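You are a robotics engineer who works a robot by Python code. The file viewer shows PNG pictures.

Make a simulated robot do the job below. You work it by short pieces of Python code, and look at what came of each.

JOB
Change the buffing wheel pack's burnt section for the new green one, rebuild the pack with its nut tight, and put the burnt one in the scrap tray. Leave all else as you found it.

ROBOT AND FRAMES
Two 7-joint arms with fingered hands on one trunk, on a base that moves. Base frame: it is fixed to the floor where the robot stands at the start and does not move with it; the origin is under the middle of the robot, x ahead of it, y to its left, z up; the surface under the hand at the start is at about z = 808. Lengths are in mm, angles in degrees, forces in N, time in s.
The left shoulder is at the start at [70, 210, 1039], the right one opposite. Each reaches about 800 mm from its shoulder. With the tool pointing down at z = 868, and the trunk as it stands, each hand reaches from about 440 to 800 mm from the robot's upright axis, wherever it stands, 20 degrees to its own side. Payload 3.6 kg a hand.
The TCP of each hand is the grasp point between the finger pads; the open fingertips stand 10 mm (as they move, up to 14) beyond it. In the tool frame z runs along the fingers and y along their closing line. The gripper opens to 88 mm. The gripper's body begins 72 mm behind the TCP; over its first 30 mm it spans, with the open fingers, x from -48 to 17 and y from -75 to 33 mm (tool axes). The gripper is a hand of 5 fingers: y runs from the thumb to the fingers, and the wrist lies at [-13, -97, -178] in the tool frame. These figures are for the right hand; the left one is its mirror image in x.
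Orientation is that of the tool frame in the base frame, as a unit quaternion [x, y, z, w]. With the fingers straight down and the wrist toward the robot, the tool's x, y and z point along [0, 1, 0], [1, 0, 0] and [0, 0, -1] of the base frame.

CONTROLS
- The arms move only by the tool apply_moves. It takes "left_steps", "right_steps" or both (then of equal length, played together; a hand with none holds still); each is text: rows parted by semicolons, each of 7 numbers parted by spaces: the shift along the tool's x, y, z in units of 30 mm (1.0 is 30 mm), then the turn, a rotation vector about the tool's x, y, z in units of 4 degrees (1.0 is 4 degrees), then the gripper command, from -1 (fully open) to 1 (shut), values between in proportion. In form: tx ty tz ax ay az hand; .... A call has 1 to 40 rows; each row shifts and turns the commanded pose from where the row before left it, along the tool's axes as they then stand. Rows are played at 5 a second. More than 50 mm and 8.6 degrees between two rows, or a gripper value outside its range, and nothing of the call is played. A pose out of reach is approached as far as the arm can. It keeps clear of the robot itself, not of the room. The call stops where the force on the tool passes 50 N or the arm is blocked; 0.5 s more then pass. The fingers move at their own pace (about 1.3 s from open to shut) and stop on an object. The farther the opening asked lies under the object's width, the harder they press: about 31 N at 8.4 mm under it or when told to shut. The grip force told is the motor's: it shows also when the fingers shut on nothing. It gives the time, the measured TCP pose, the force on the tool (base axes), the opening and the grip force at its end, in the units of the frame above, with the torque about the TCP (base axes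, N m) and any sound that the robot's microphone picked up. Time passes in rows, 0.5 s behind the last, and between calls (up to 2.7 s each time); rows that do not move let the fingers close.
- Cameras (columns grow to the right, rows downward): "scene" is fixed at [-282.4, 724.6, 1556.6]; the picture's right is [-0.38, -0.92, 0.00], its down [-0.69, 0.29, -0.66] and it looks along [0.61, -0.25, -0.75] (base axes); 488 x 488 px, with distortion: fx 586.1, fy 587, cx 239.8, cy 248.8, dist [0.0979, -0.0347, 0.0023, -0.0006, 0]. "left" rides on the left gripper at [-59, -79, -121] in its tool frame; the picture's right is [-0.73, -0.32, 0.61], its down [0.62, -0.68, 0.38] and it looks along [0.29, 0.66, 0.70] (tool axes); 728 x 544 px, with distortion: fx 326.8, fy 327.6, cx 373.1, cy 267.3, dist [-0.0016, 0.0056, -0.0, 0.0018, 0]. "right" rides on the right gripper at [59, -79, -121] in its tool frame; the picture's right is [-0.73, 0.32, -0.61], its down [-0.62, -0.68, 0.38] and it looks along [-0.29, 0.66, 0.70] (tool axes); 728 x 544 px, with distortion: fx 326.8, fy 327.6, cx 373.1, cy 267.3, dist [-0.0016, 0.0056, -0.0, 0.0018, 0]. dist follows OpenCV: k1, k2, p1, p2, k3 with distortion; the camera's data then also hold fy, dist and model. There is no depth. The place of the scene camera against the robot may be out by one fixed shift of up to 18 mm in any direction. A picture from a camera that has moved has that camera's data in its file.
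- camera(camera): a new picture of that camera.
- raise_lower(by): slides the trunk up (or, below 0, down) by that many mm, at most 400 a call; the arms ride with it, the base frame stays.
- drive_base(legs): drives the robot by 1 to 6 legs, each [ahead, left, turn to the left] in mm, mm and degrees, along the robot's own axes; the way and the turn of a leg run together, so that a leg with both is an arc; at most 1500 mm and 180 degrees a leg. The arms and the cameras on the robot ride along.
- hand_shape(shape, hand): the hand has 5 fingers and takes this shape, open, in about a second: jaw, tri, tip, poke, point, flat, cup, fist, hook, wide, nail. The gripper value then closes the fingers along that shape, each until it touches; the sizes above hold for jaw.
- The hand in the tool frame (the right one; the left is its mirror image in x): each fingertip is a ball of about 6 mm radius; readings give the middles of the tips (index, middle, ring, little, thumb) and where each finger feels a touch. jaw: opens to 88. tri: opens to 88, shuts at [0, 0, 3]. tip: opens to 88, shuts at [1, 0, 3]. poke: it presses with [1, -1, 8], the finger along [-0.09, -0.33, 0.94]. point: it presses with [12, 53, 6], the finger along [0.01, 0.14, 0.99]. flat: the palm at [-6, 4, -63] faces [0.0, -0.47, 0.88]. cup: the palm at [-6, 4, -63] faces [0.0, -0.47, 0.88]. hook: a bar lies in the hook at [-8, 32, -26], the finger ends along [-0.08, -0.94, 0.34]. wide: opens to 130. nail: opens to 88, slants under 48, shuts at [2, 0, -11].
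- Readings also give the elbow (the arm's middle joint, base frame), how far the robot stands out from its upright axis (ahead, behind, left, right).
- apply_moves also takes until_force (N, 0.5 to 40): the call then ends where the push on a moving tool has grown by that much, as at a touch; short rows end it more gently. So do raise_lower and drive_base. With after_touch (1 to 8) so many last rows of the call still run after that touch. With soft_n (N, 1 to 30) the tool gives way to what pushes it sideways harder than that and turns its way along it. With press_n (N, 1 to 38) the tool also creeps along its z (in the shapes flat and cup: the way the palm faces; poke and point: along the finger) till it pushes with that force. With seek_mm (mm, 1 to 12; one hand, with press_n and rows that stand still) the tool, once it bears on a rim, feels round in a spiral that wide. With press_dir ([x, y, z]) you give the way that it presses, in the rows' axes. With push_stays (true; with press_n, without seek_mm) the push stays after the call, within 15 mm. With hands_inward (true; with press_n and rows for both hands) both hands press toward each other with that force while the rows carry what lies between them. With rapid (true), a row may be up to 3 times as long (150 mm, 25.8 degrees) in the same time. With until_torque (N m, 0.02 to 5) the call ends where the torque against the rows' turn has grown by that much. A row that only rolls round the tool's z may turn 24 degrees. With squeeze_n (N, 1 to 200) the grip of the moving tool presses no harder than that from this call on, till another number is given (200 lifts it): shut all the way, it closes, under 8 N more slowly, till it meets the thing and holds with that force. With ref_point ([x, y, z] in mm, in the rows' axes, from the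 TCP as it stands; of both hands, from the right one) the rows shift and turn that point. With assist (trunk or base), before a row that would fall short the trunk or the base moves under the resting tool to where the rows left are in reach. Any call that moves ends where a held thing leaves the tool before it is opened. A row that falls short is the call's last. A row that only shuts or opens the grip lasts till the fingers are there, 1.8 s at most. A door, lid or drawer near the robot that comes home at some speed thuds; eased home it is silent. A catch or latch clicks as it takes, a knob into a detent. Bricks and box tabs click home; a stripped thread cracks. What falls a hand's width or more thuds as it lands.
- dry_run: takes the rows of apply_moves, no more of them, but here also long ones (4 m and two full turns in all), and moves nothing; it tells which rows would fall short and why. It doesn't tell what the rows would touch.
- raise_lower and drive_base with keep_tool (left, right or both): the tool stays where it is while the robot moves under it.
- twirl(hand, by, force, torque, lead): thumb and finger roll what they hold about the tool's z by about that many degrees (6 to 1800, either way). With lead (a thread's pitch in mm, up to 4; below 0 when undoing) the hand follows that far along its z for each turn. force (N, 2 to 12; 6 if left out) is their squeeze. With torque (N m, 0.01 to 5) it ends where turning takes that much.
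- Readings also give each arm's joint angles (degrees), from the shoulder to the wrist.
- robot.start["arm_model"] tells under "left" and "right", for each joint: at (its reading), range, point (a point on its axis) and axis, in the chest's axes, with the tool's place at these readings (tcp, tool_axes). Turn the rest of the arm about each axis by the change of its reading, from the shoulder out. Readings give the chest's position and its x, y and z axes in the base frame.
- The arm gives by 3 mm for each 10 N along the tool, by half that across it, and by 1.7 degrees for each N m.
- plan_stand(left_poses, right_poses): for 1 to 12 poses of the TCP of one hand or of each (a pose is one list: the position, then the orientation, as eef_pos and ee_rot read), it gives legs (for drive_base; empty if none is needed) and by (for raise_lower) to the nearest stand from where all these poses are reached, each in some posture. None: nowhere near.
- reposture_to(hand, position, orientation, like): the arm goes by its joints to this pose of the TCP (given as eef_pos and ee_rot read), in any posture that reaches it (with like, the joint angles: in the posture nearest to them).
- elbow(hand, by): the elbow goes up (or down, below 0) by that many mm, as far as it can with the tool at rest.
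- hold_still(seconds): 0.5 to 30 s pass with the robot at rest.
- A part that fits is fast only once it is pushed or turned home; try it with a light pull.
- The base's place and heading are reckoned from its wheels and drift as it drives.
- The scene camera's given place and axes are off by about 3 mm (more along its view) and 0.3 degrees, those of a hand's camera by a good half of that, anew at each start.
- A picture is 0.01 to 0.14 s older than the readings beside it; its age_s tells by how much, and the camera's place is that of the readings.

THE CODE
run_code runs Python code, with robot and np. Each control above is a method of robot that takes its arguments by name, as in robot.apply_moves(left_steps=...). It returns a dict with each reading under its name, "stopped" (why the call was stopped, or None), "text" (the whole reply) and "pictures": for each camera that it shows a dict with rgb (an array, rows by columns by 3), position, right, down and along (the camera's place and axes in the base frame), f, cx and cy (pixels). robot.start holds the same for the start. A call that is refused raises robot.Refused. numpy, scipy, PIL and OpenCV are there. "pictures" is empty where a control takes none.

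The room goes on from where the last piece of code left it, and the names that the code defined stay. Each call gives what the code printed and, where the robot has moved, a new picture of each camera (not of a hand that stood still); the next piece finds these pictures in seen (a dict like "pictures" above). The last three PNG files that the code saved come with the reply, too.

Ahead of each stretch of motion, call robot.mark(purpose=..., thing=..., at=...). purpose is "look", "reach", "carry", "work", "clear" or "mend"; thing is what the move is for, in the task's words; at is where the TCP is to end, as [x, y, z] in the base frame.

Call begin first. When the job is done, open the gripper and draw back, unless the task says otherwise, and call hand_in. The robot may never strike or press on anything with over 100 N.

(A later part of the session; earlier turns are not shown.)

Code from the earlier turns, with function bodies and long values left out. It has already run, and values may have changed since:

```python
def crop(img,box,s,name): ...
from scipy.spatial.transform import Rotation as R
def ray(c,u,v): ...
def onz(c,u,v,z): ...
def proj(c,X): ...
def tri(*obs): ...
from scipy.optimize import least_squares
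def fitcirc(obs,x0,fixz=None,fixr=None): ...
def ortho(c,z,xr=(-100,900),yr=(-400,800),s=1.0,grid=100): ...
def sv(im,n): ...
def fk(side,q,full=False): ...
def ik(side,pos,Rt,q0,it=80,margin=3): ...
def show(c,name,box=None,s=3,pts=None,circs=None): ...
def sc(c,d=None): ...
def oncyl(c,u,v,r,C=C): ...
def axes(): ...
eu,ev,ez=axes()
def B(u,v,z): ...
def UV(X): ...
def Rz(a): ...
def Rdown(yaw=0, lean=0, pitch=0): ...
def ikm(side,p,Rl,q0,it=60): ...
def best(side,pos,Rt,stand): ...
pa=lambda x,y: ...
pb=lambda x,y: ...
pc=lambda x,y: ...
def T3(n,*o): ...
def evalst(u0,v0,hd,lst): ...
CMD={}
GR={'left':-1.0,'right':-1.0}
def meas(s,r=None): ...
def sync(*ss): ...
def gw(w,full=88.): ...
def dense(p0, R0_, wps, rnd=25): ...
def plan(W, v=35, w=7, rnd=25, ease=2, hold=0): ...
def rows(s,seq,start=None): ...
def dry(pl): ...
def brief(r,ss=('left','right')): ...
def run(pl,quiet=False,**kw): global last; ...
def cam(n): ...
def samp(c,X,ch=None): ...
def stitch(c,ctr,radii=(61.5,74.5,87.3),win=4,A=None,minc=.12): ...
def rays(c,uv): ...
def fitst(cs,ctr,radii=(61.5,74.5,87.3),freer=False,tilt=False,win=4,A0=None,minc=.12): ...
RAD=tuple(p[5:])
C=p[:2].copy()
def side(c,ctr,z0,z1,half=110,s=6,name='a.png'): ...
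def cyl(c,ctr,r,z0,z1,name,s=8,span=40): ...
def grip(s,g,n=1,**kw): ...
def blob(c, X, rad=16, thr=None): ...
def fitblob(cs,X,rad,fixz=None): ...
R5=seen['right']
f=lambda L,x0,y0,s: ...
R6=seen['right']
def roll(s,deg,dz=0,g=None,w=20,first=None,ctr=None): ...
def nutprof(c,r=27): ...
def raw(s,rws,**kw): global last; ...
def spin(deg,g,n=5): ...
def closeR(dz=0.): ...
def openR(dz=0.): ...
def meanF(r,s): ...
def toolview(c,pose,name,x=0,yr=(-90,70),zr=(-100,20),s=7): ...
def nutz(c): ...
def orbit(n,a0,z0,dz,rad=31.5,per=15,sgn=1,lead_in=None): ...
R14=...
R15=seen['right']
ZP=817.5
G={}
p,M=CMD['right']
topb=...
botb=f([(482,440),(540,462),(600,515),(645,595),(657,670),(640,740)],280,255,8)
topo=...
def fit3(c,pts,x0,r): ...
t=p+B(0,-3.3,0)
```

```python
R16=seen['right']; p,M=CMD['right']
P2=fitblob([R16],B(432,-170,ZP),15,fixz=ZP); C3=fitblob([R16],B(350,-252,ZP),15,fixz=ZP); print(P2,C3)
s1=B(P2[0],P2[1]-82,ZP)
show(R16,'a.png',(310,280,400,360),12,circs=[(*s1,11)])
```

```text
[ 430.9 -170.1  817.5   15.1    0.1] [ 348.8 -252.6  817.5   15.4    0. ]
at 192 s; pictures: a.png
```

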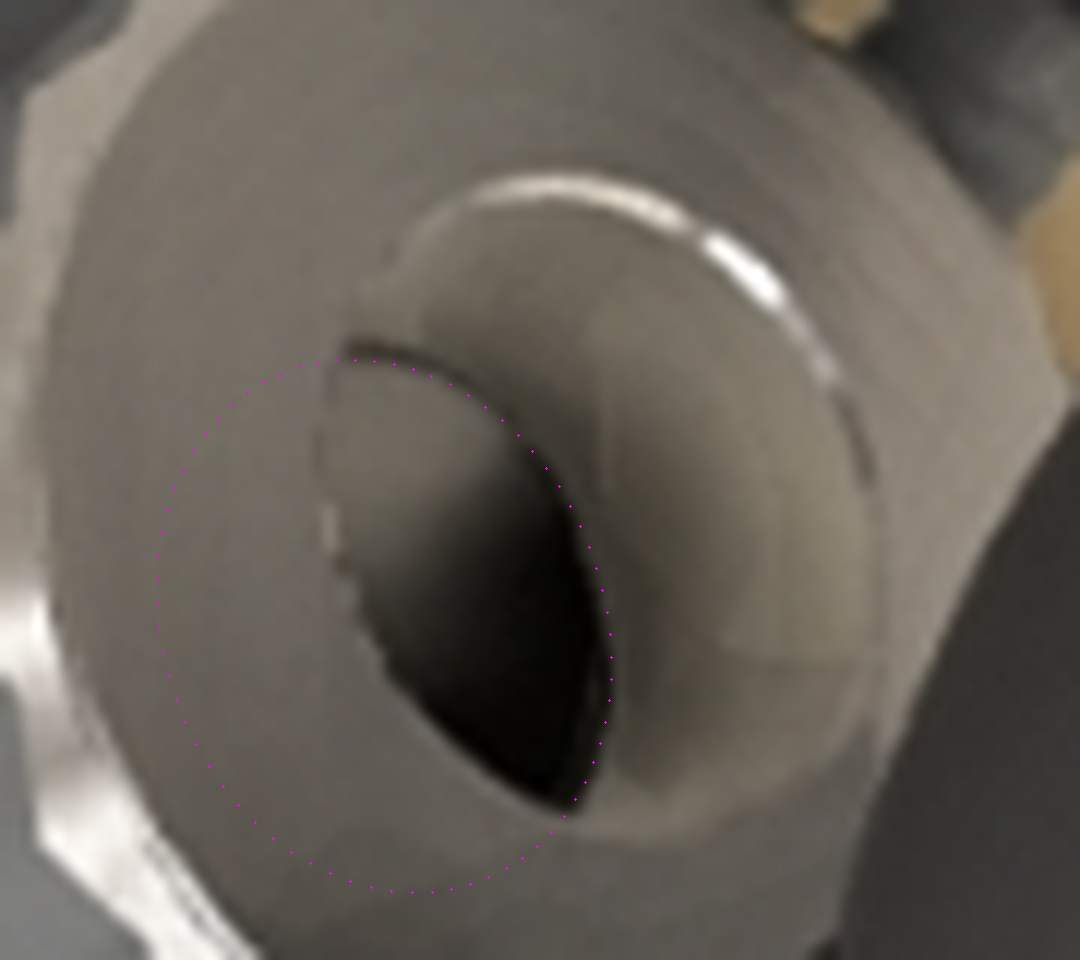

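```python
t=p+B(0.7,0,0)
r=run(plan({'right':[(np.r_[t[:2],818],M,None,3)]},ease=1),until_force=6)
```

```text
right uvz [ 432.  -254.5  821.6] err [-0.6  1.5  3.6] [ 0.1 -0.1  0. ] F [ 2.5 -1.5  1.9] T [0.02, 0.04, 0.0] w 43.5 gf 15.6 q [72.8, 63.7, -118.7, 84.7, -140.3, 13.0, -123.9] elb [ 137.8 -345.2 1206.5]
t 193.9 chest [ -79.5  126.6 1266.8] stopped None ['right_touch: [[6.8, 25.4, 3.3], [-6.1, 24.4, 2.9], -, -, [0.1, -27.1, 2.9]]', "right joints allow a turn about the tool's z of: [150.0, -10.0]", 'stops so far: 1']
at 194 s; pictures: scene, right
```

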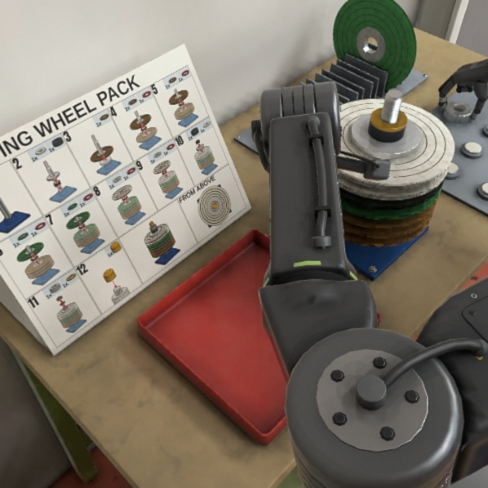

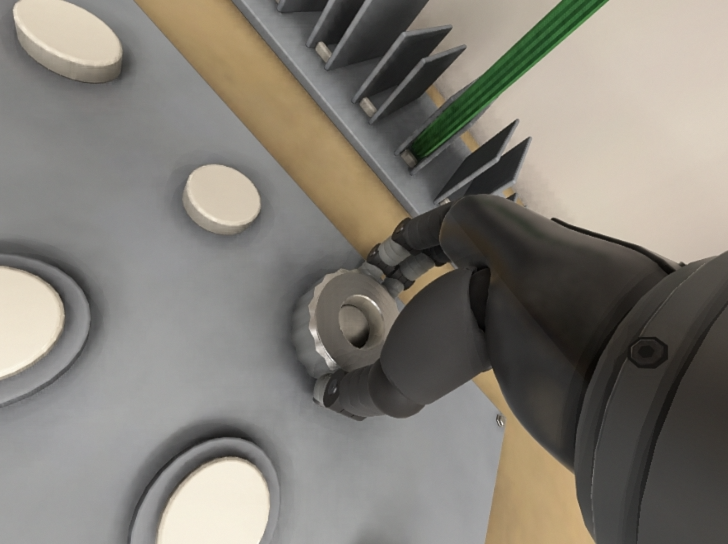

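```python
NUTPEG=meas('right'); CMD['right']=(CMD['right'][0]+[0,0,2],CMD['right'][1])
robot.mark(purpose="clear",thing="nut",at=B(420,-230,900).round().tolist())
r=grip('right',gw(66),quiet=True); sync('right'); p,M=CMD['right']
robot.mark(purpose="reach",thing="white sections with flange, spacer and washer",at=B(373,40,980).round().tolist())
LAM=30
pl=plan({'right':[(p+[0,0,45],M,gw(66),25),(B(385,-40,985),Rdown(0,LAM-5),-1.0),(B(373,5,985),Rdown(0,LAM))],
         'left':[(CMD['left'][0],CMD['left'][1]),(B(365,290,1000),Rdown(-10,-LAM+5)),(B(372,270,985),Rdown(0,-LAM))]},v=40,rnd=30)
d=dry(pl)
```

```text
{'right': 15, 'left': 15} every row is in reach
left fingertips at the last pose, as now bent (base frame): [[283.0, 407.0, 987.0], [279.0, 418.0, 979.0], [274.0, 431.0, 975.0], [265.0, 448.0, 982.0], [190.0, 373.0, 986.0]]
right fingertips at the last pose, as now bent (base frame): [[374.0, 172.0, 983.0], [379.0, 160.0, 975.0], [352.0, 107.0, 1013.0], [356.0, 98.0, 1013.0], [304.0, 134.0, 979.0]]
at 196 s; pictures: scene, right
```

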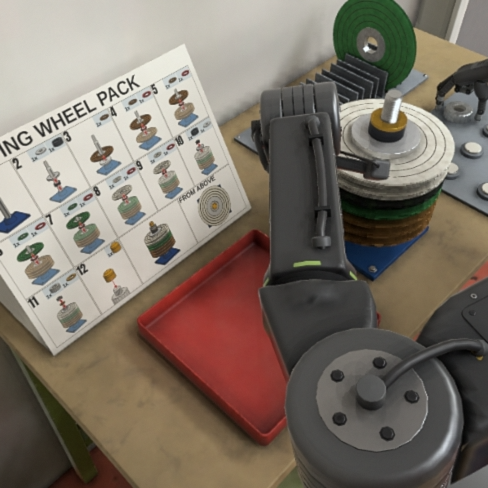

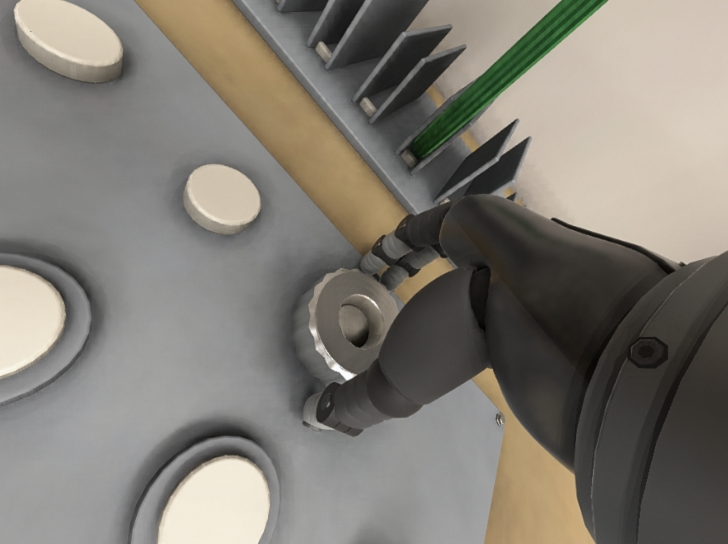

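```python
r=run(pl)
if not r['stopped']:
    for s in('right','left'):
        r=robot.hand_shape(shape='tip',hand=s); last=r; print(r[s+'_fingertips'])
    brief(r); sync(); GR.update(left=-1.,right=-1.)
    L17,R17=cam('left'),cam('right')
    for c in (L17,R17):
        q,e,n,A=fitst([c],[*C,1003],RAD,tilt=True); print(UV(q[:3]),q[3:5],round(e,2),n)
```

```text
right uvz [371.7   3.3 983.8] err [-1.3 -1.7 -1.2] [ 0.   0.  -0.1] F [ 0.7  0.  -0.9] T [-0.01, 0.0, -0.02] w 82.9 gf 0.1 q [75.5, 63.4, -102.3, 128.0, -150.5, 41.0, -78.9] elb [ 144.2 -345.3 1219.7]
left uvz [369.9 269.9 988.3] err [-2.1 -0.1  3.3] [0.2 0.  0. ] F [0.3 1.6 0. ] T [0.0, -0.02, 0.02] w 87.6 gf 0.0 q [38.1, 64.3, -58.6, 128.3, 40.0, -48.5, 77.3] elb [  94.   605.1 1151.2]
t 200.7 chest [ -78.5  126.1 1265.3] stopped None ["left joints allow a turn about the tool's z of: [30.0, -160.0]", "right joints allow a turn about the tool's z of: [360.0, -110.0]", 'stops so far: 1']
[[1.7, 48.0, 2.2], [-7.5, -2.8, -36.9], [-20.5, -5.8, -46.0], [-30.6, -7.0, -52.6], [0.1, -50.2, 0.6]]
[[-0.4, 47.7, 1.9], [7.4, -3.3, -36.1], [21.3, -7.3, -41.5], [30.9, -8.3, -45.5], [0.6, -50.6, 0.8]]
left uvz [369.7 269.9 988.3] err [-2.3 -0.1  3.3] [0.2 0.  0. ] F [ 0.9 -0.4  0.7] T [-0.01, -0.01, 0.01] w 86.3 gf 0.0 q [38.1, 64.3, -58.6, 128.3, 40.0, -48.5, 77.3] elb [  93.4  601.  1152.9]
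right uvz [371.7   3.2 983.7] err [-1.3 -1.8 -1.3] [ 0.   0.  -0.1] F [-0.9  0.1  0.9] T [-0.01, 0.03, 0.0] w 80.8 gf 0.0 q [75.5, 63.5, -102.3, 128.0, -150.5, 41.0, -78.9] elb [ 144.2 -345.3 1219.7]
t 202.6 chest [ -78.5  126.1 1265.3] stopped None ['stops so far: 1']
[ 371.3  138.5 1002.9] [ 0.3 -0.2] 0.05 [136]
[ 375.1  139.8 1002.3] [-0. -1.] 0.13 [138]
at 203 s; pictures: scene, right, left
```

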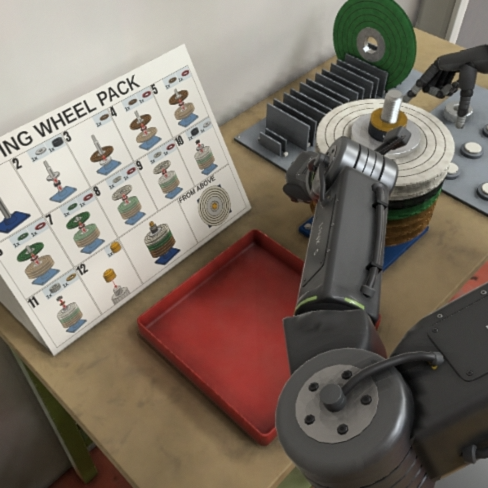

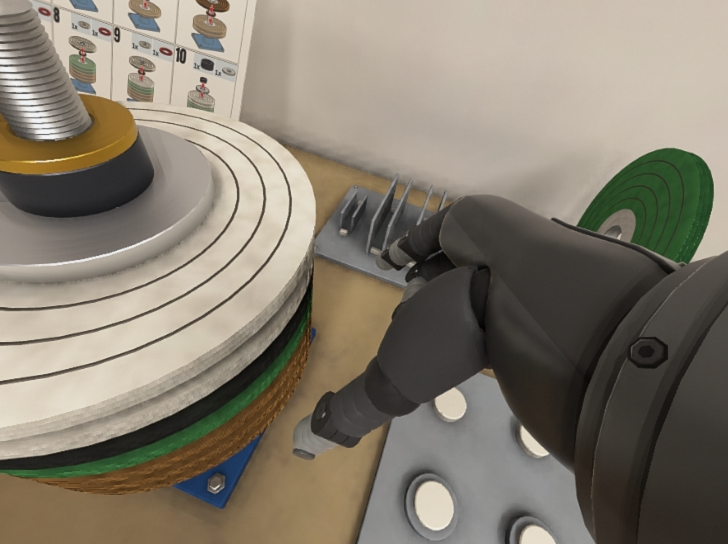

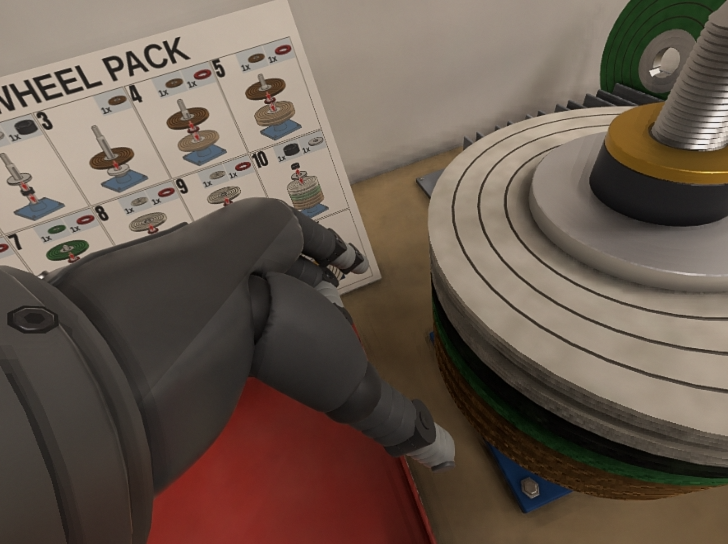

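```python
TIPS={'right':np.array([[1.0,47.8,2.8],[0.3,-50.3,0.8]]),'left':np.array([[-.6,47.7,2.4],[0.4,-50.6,0.8]])}
def vpose(s,ctr,lam=30,sq=0.,yaw=0.,up=0.,rc=106.3):
    # TCP pose with both fingertips on the rim of a disc (centre ctr, mid-plane), pushed in by sq
    sg=1 if s=='right' else -1; M=Rdown(yaw,sg*lam); t=TIPS[s]@M.T; mid=t.mean(0); ch=(t[0]-t[1])[:2]; h=np.linalg.norm(ch)/2
    n=np.array([-ch[1],ch[0],0])/(2*h)*sg      # points to the centre
    return np.array(ctr,float)-n*(np.sqrt(rc*rc-h*h)-sq)-mid+[0,0,up],M
def vinfo(r):
    o={}
    for s in('left','right'):
        p,M=meas(s,r); t=np.array(r[s+'_fingertips'])[[0,4]]; o[s]=UV(p+t@M.T)
        tc=[l for l in r['text'].split('\n') if l.startswith(s+'_touch')]
        print(s,'tcp',UV(p),'err',UV(p-CMD[s][0]),'F',meanF(r,s),'defl',(t-TIPS[s]).ravel(),'tips',o[s].ravel(),tc)
    Q=np.vstack([o['left'],o['right']]); print('sumF',meanF(r,'left')+meanF(r,'right'),'tip mean',Q.mean(0),'t',r['time_s'],r['stopped'],[l for l in r['text'].split('\n') if 'heard' in l])
AX=B(372.8,136.6,0); ZW2=977.0
W={s:[(*vpose(s,AX+[0,0,ZW2],sq=-8),None,12),(*vpose(s,AX+[0,0,ZW2],sq=0),None,4),(*vpose(s,AX+[0,0,ZW2],sq=3,up=.8),None,2)] for s in('left','right')}
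r=run(plan(W,ease=1,rnd=2,hold=3),quiet=True); vinfo(r)
```

```text
left tcp [375.6 230.1 978. ] err [-0.2  1.4 -1.1] F [-0.3  2.6  1.9] defl [ 0.2  0.  -0.5  0.5 -0.2  0.4] tips [423.3 228.9 976.7 324.8 230.3 976.4] []
right tcp [377.   42.7 977.2] err [ 1.5 -1.2 -1.8] F [-0.1 -1.4  0.9] defl [ 0.7  0.2 -0.6 -0.7 -0.5 -0.4] tips [425.   45.4 976.1 326.2  42.4 976.7] []
sumF [-0.3  1.2  2.7] tip mean [374.8 136.7 976.5] t 207.7 None []
at 208 s; pictures: scene, right, left
```

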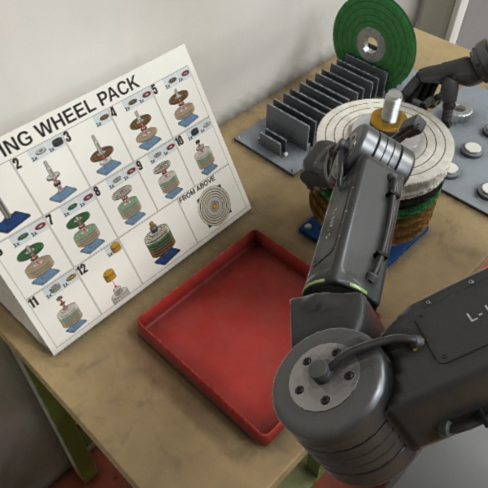

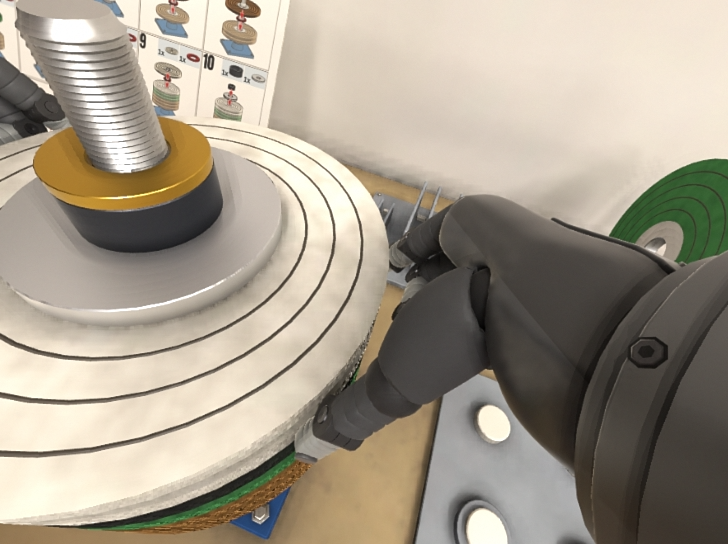

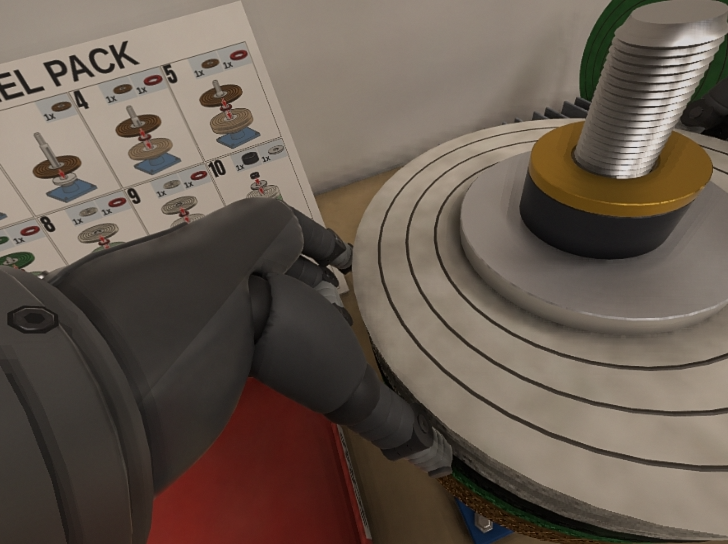

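```python
print(r['text']); L18,R18=seen['left'],seen['right']
show(R18,'a.png',(250,200,470,500),4.5); show(L18,'b.png',(290,200,510,500),4.5)
for c in (L18,R18):
    q,e,n,A=fitst([c],[*C,1003],RAD,tilt=True); print(UV(q[:3]),q[3:5],round(e,2),n)
```

```text
time_s: 207.7
left_eef_pos: [255.8, 358.6, 978.0]
left_ee_rot: [0.533, 0.805, -0.143, 0.218]
left_wrist_force: [-0.9, 0.5, -0.3]
left_mean force: [-1.25, 2.26, 1.87]
left_torque: [0.01, 0.01, -0.04]
left_grip_width: 86.4
left_grip_force: 0.1
left_shape: tip
left_fingertips: [[-0.4, 47.7, 1.9], [6.9, -2.6, -39.4], [20.3, -6.2, -46.4], [31.0, -6.7, -51.9], [0.9, -50.8, 1.2]]
left_joint angles: [38.5, 55.6, -60.5, 126.6, 33.7, -53.6, 80.6]
left_elbow: [-113.9, 576.3, 1122.6]
right_eef_pos: [330.4, 186.6, 977.2]
right_ee_rot: [0.532, 0.806, 0.142, -0.216]
right_wrist_force: [0.7, -0.7, 0.4]
right_mean force: [0.48, -1.29, 0.87]
right_torque: [0.01, 0.02, 0.01]
right_grip_width: 80.6
right_grip_force: 0.1
right_shape: tip
right_fingertips: [[1.7, 48.0, 2.2], [-7.7, -3.1, -39.8], [-20.5, -5.8, -46.0], [-31.1, -6.7, -52.6], [-0.4, -50.8, 0.4]]
right_joint angles: [73.0, 55.5, -100.3, 126.1, -153.6, 46.2, -74.4]
right_elbow: [284.9, -224.4, 1207.3]
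left joints allow a turn about the tool's z of: [30.0, -160.0]
right joints allow a turn about the tool's z of: [360.0, -120.0]
trunk travel left (down, up): [-802.0, 138.0]
robot x, y, heading: [-123.3, 85.3, 23.0]
stands out: [514.0, 267.0, 521.0, 512.0]
chest position: [-124.4, 86.8, 1267.6]
chest axes: [[0.9194, 0.3933, -0.0019], [-0.3933, 0.9194, -0.0003], [0.0017, 0.0011, 1.0]]
stops so far: 1
[ 371.3  137.3 1003.4] [-0.1 -0.3] 0.05 [144]
[ 373.4  138.  1002.9] [-0.1 -0.4] 0.05 [155]
at 208 s; pictures: a.png, b.png
```

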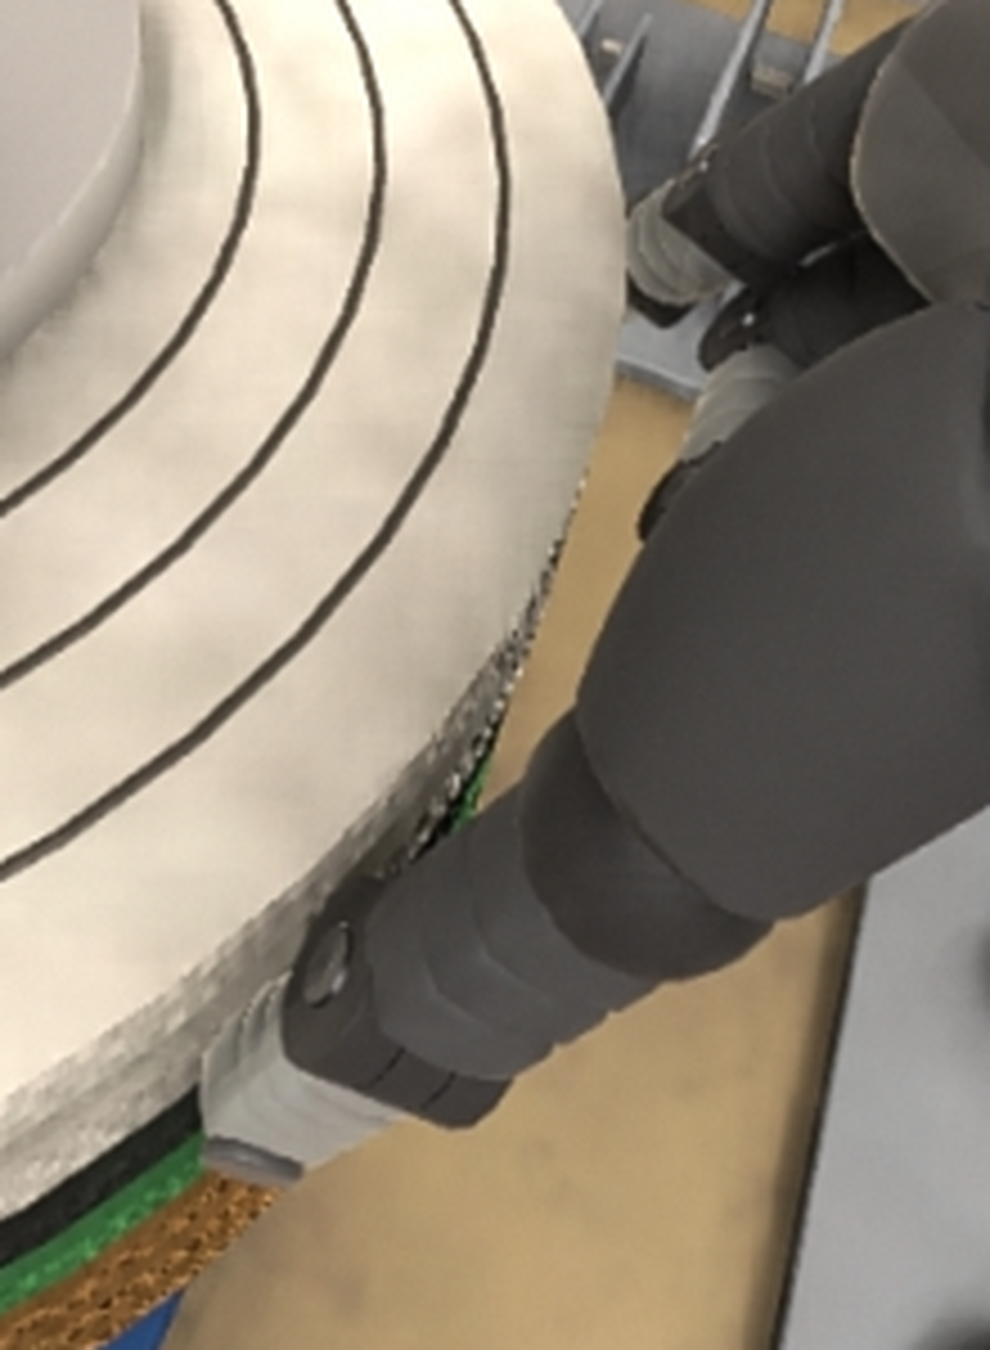

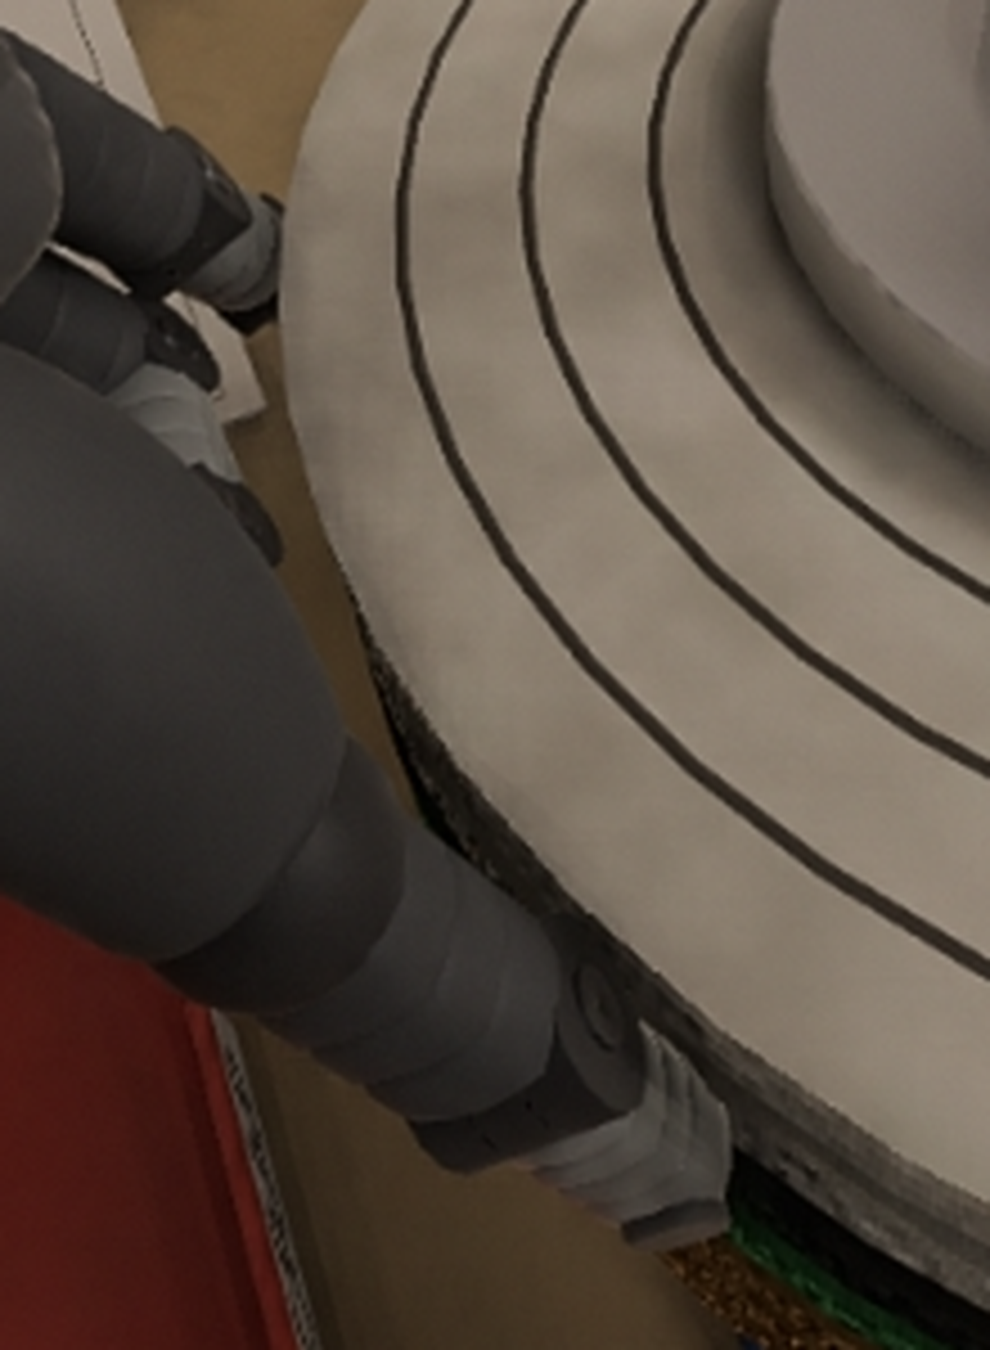

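```python
def both(dl,dr=None,n=3,hold=3,**kw):
    dr=dl if dr is None else dr
    pl={s:[(CMD[s][0]+B(*d)*(i+1)/n,CMD[s][1],GR[s]) for i in range(n)] for s,d in(('left',dl),('right',dr))}
    for s in pl: pl[s]+=[pl[s][-1]]*hold
    r=run(pl,quiet=True,**kw); return r
sync()
r=both((-1.3,-4,1.6),(-2.4,4,1.9),n=4,hold=5); vinfo(r); print(r['left_wrist_force'],r['right_wrist_force'])
```

```text
left tcp [374.2 225.7 979.8] err [-0.  -0.4  0.2] F [-0.5  5.2  0.3] defl [-0.8  3.9 -1.2 -0.4 -0.3  0.3] tips [425.8 223.7 979.5 323.3 225.4 978.8] ['left_touch: [[-3.6, 49.9, 2.4], -, -, -, [-1.6, -50.2, 0.6]]']
right tcp [375.6  47.  978.3] err [ 1.   0.3 -0.8] F [ 0.1 -4.2  0.1] defl [ 0.9  2.5 -0.9 -1.   0.2 -0.1] tips [425.9  49.5 977.5 325.5  46.7 977.5] ['right_touch: [[3.5, 47.5, 2.1], -, -, -, [2.3, -48.8, 1.9]]']
sumF [-0.4  0.9  0.4] tip mean [375.2 136.3 978.3] t 212.2 None []
[-2.3, 4.5, -0.5] [0.5, -4.4, 0.0]
at 212 s; pictures: scene, right, left
```

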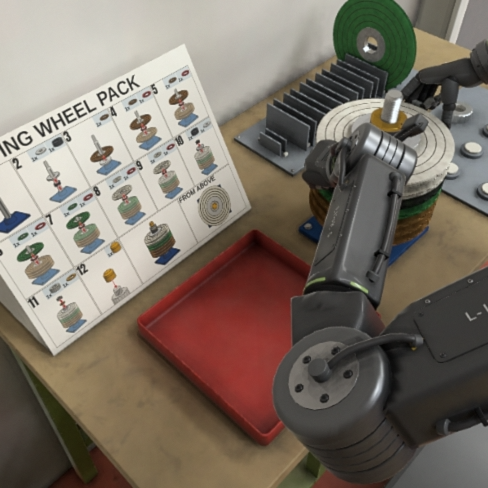

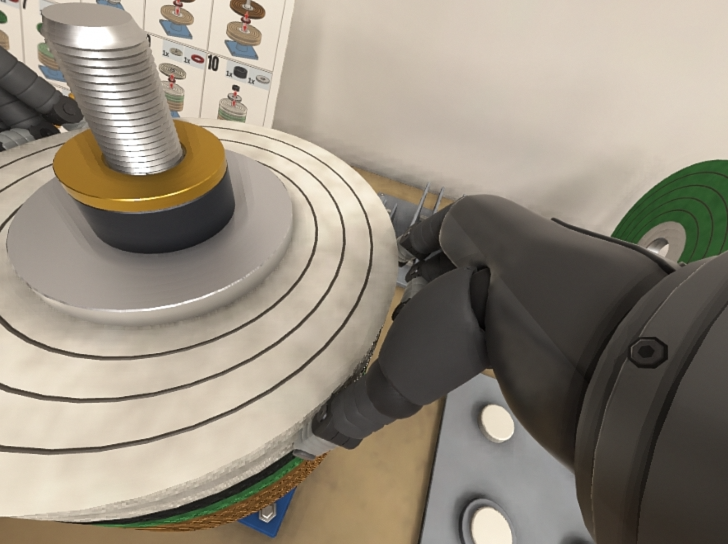

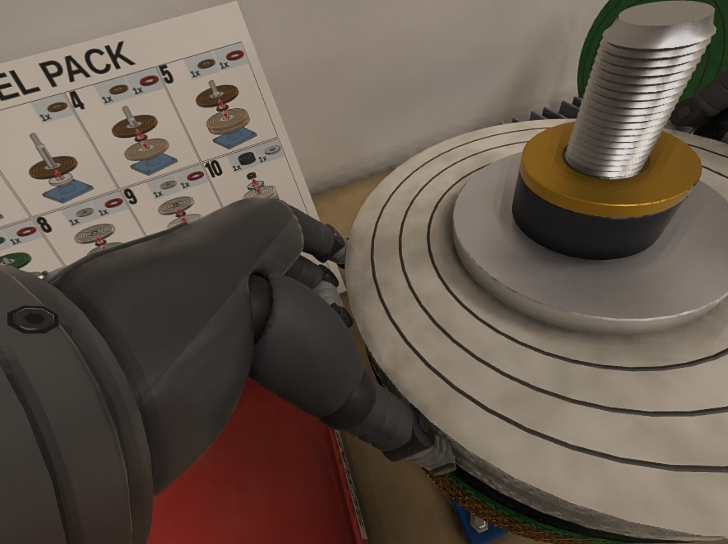

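```python
r=both((-.5,-4,-.5),(-.8,4.3,.5),n=4,hold=5); vinfo(r); print(r['left_wrist_force'],r['right_wrist_force'])
```

```text
left tcp [373.7 225.  980.8] err [-0.1  2.8  1.7] F [-1.3 12.5  7. ] defl [ 2.8  2.3 -0.8  2.5 -3.2 -1.1] tips [423.7 226.4 978.7 319.9 227.2 979.2] []
right tcp [374.5  50.  981.4] err [ 0.7 -0.9  1.8] F [ -0.5 -11.7   7. ] defl [-2.3  2.4 -1.4 -3.6 -2.1 -0.7] tips [424.7  49.3 979.6 322.1  47.6 979.6] []
sumF [-1.9  0.9 13.9] tip mean [372.6 137.6 979.3] t 214.7 None []
[-7.3, 11.9, 8.9] [4.7, -12.5, 12.0]
at 215 s; pictures: scene, right, left
```

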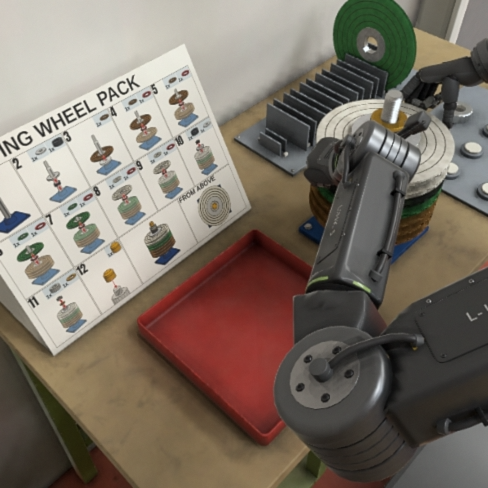

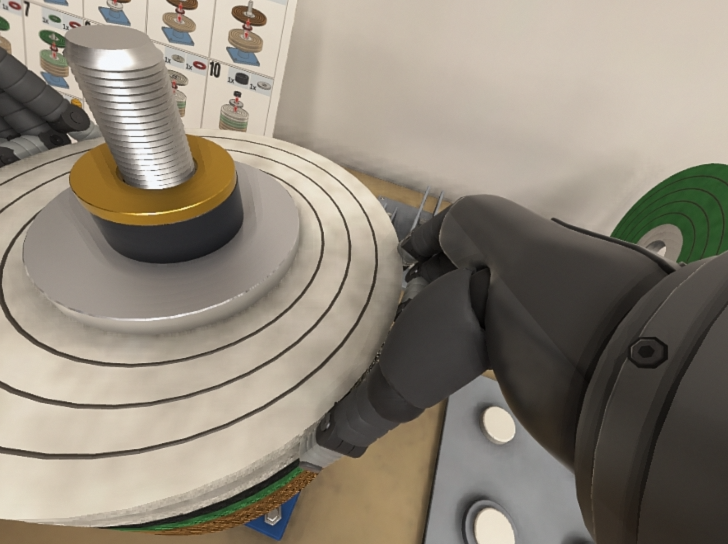

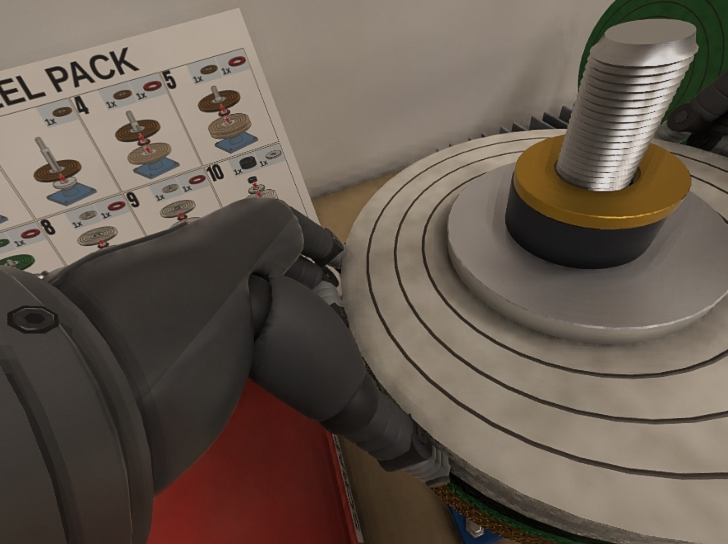

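```python
robot.mark(purpose="carry",thing="white sections with flange, spacer and washer",at=B(631,10,880).round().tolist())
r=both((0,-2.5,12),(0,2.5,12),n=6,hold=5); vinfo(r); print(r['left_wrist_force'],r['right_wrist_force'])
L19,R19=cam('left'),cam('right')
def discfit(cs,guess):
    out=[]
    for c in cs:
        best_=None
        for dz in (-6,-3,0,3,6):
            try: q,e,n,A=fitst([c],np.array(guess)+[0,0,dz],RAD,tilt=True)
            except Exception: continue
            if e<.25 and (best_ is None or n[0]>best_[2][0]): best_=(q,e,n,A)
        if best_: q,e,n,A=best_; print('ctr',UV(q[:3]),'tilt(u,v)',np.degrees(UV(A[:,2])[:2]),round(e,2),n); out.append((q[:3],A))
        else: print('no fit'); out.append(None)
    return out
discfit([L19,R19],[*C,1009]);
```

```text
left tcp [375.1 221.6 991.6] err [1.3 2.  0.5] F [-0.3  9.5  1.9] defl [ 1.3  4.4 -1.2  2.5 -3.2 -1.1] tips [427.2 221.6 990.3 321.3 224.3 990.3] ['left_touch: [[0.9, 50.5, -0.5], -, -, -, [2.0, -53.3, -0.1]]']
right tcp [374.6  53.  992.8] err [ 0.7 -0.5  1.2] F [-0.1 -7.7  1.8] defl [-2.1  3.1 -1.9 -3.6 -2.1 -0.7] tips [425.5  52.3 991.3 322.2  50.3 991.2] ['right_touch: [[-0.6, 49.8, -0.3], -, -, -, [-2.2, -52.2, 0.5]]']
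sumF [-0.3  1.8  3.7] tip mean [374.  137.1 990.8] t 217.9 None []
[-3.8, 7.8, 0.5] [3.1, -6.9, -0.3]
ctr [ 371.5  136.9 1001.9] tilt(u,v) [-0.1  0.1] 0.07 [175]
ctr [ 373.8  138.4 1004.5] tilt(u,v) [-0.3  0.1] 0.06 [198]
at 218 s; pictures: scene, right, left
```

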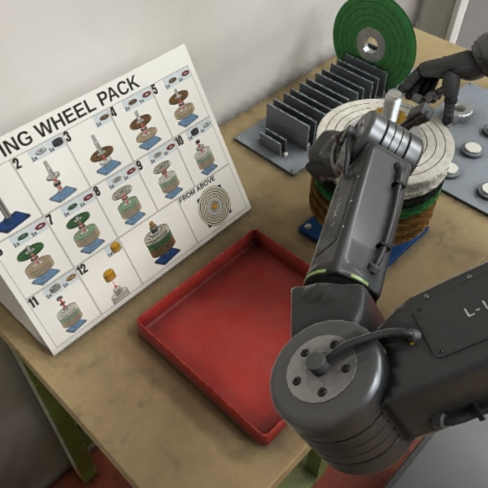

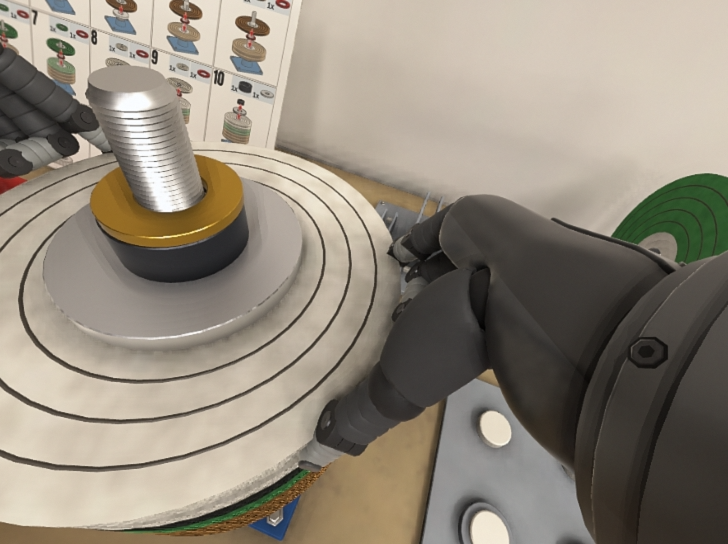

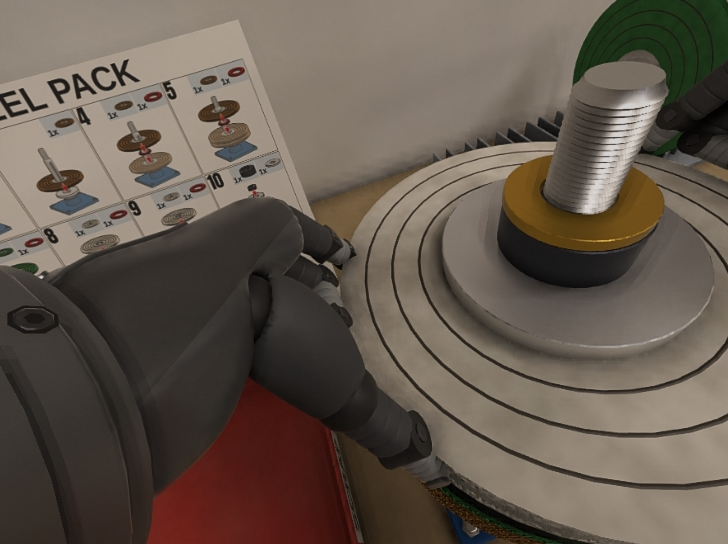

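```python
print(r['text'])
show(R19,'a.png',(250,200,470,500),4.5); show(L19,'b.png',(290,200,510,500),4.5); show(R19,'c.png',(0,80,160,240),7)
```

```text
time_s: 217.9
left_eef_pos: [258.7, 350.6, 991.6]
left_ee_rot: [0.533, 0.805, -0.143, 0.217]
left_wrist_force: [-3.8, 7.8, 0.5]
left_mean force: [-3.94, 8.6, 1.91]
left_torque: [-0.06, 0.02, -0.05]
left_grip_width: 88.2
left_grip_force: 0.1
left_shape: tip
left_fingertips: [[0.7, 52.1, 1.2], [6.9, -2.6, -39.4], [20.3, -6.2, -46.4], [31.0, -6.7, -51.9], [2.9, -53.8, -0.3]]
left_touch: [[0.9, 50.5, -0.5], -, -, -, [2.0, -53.3, -0.1]]
left_joint angles: [39.7, 54.2, -59.9, 127.8, 34.2, -56.7, 81.2]
left_elbow: [-108.2, 573.5, 1125.4]
right_eef_pos: [324.1, 195.1, 992.8]
right_ee_rot: [0.535, 0.805, 0.142, -0.216]
right_wrist_force: [3.1, -6.9, -0.3]
right_mean force: [2.94, -7.09, 1.79]
right_torque: [0.01, 0.01, 0.04]
right_grip_width: 83.1
right_grip_force: 0.0
right_shape: tip
right_fingertips: [[-1.1, 50.9, 0.9], [-7.7, -3.1, -39.8], [-20.5, -5.8, -46.0], [-30.1, -6.7, -51.8], [-3.3, -52.4, 0.1]]
right_touch: [[-0.6, 49.8, -0.3], -, -, -, [-2.2, -52.2, 0.5]]
right_joint angles: [75.2, 54.5, -100.3, 127.9, -152.0, 48.8, -73.5]
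right_elbow: [288.6, -219.8, 1214.1]
left joints allow a turn about the tool's z of: [40.0, -150.0]
right joints allow a turn about the tool's z of: [360.0, -120.0]
trunk travel left (down, up): [-802.0, 138.0]
robot x, y, heading: [-123.3, 85.3, 23.0]
stands out: [517.0, 267.0, 516.0, 509.0]
chest position: [-122.8, 85.7, 1268.4]
chest axes: [[0.9194, 0.3933, -0.0019], [-0.3933, 0.9194, -0.0004], [0.0016, 0.0011, 1.0]]
stops so far: 1
at 218 s; pictures: a.png, b.png, c.png
```

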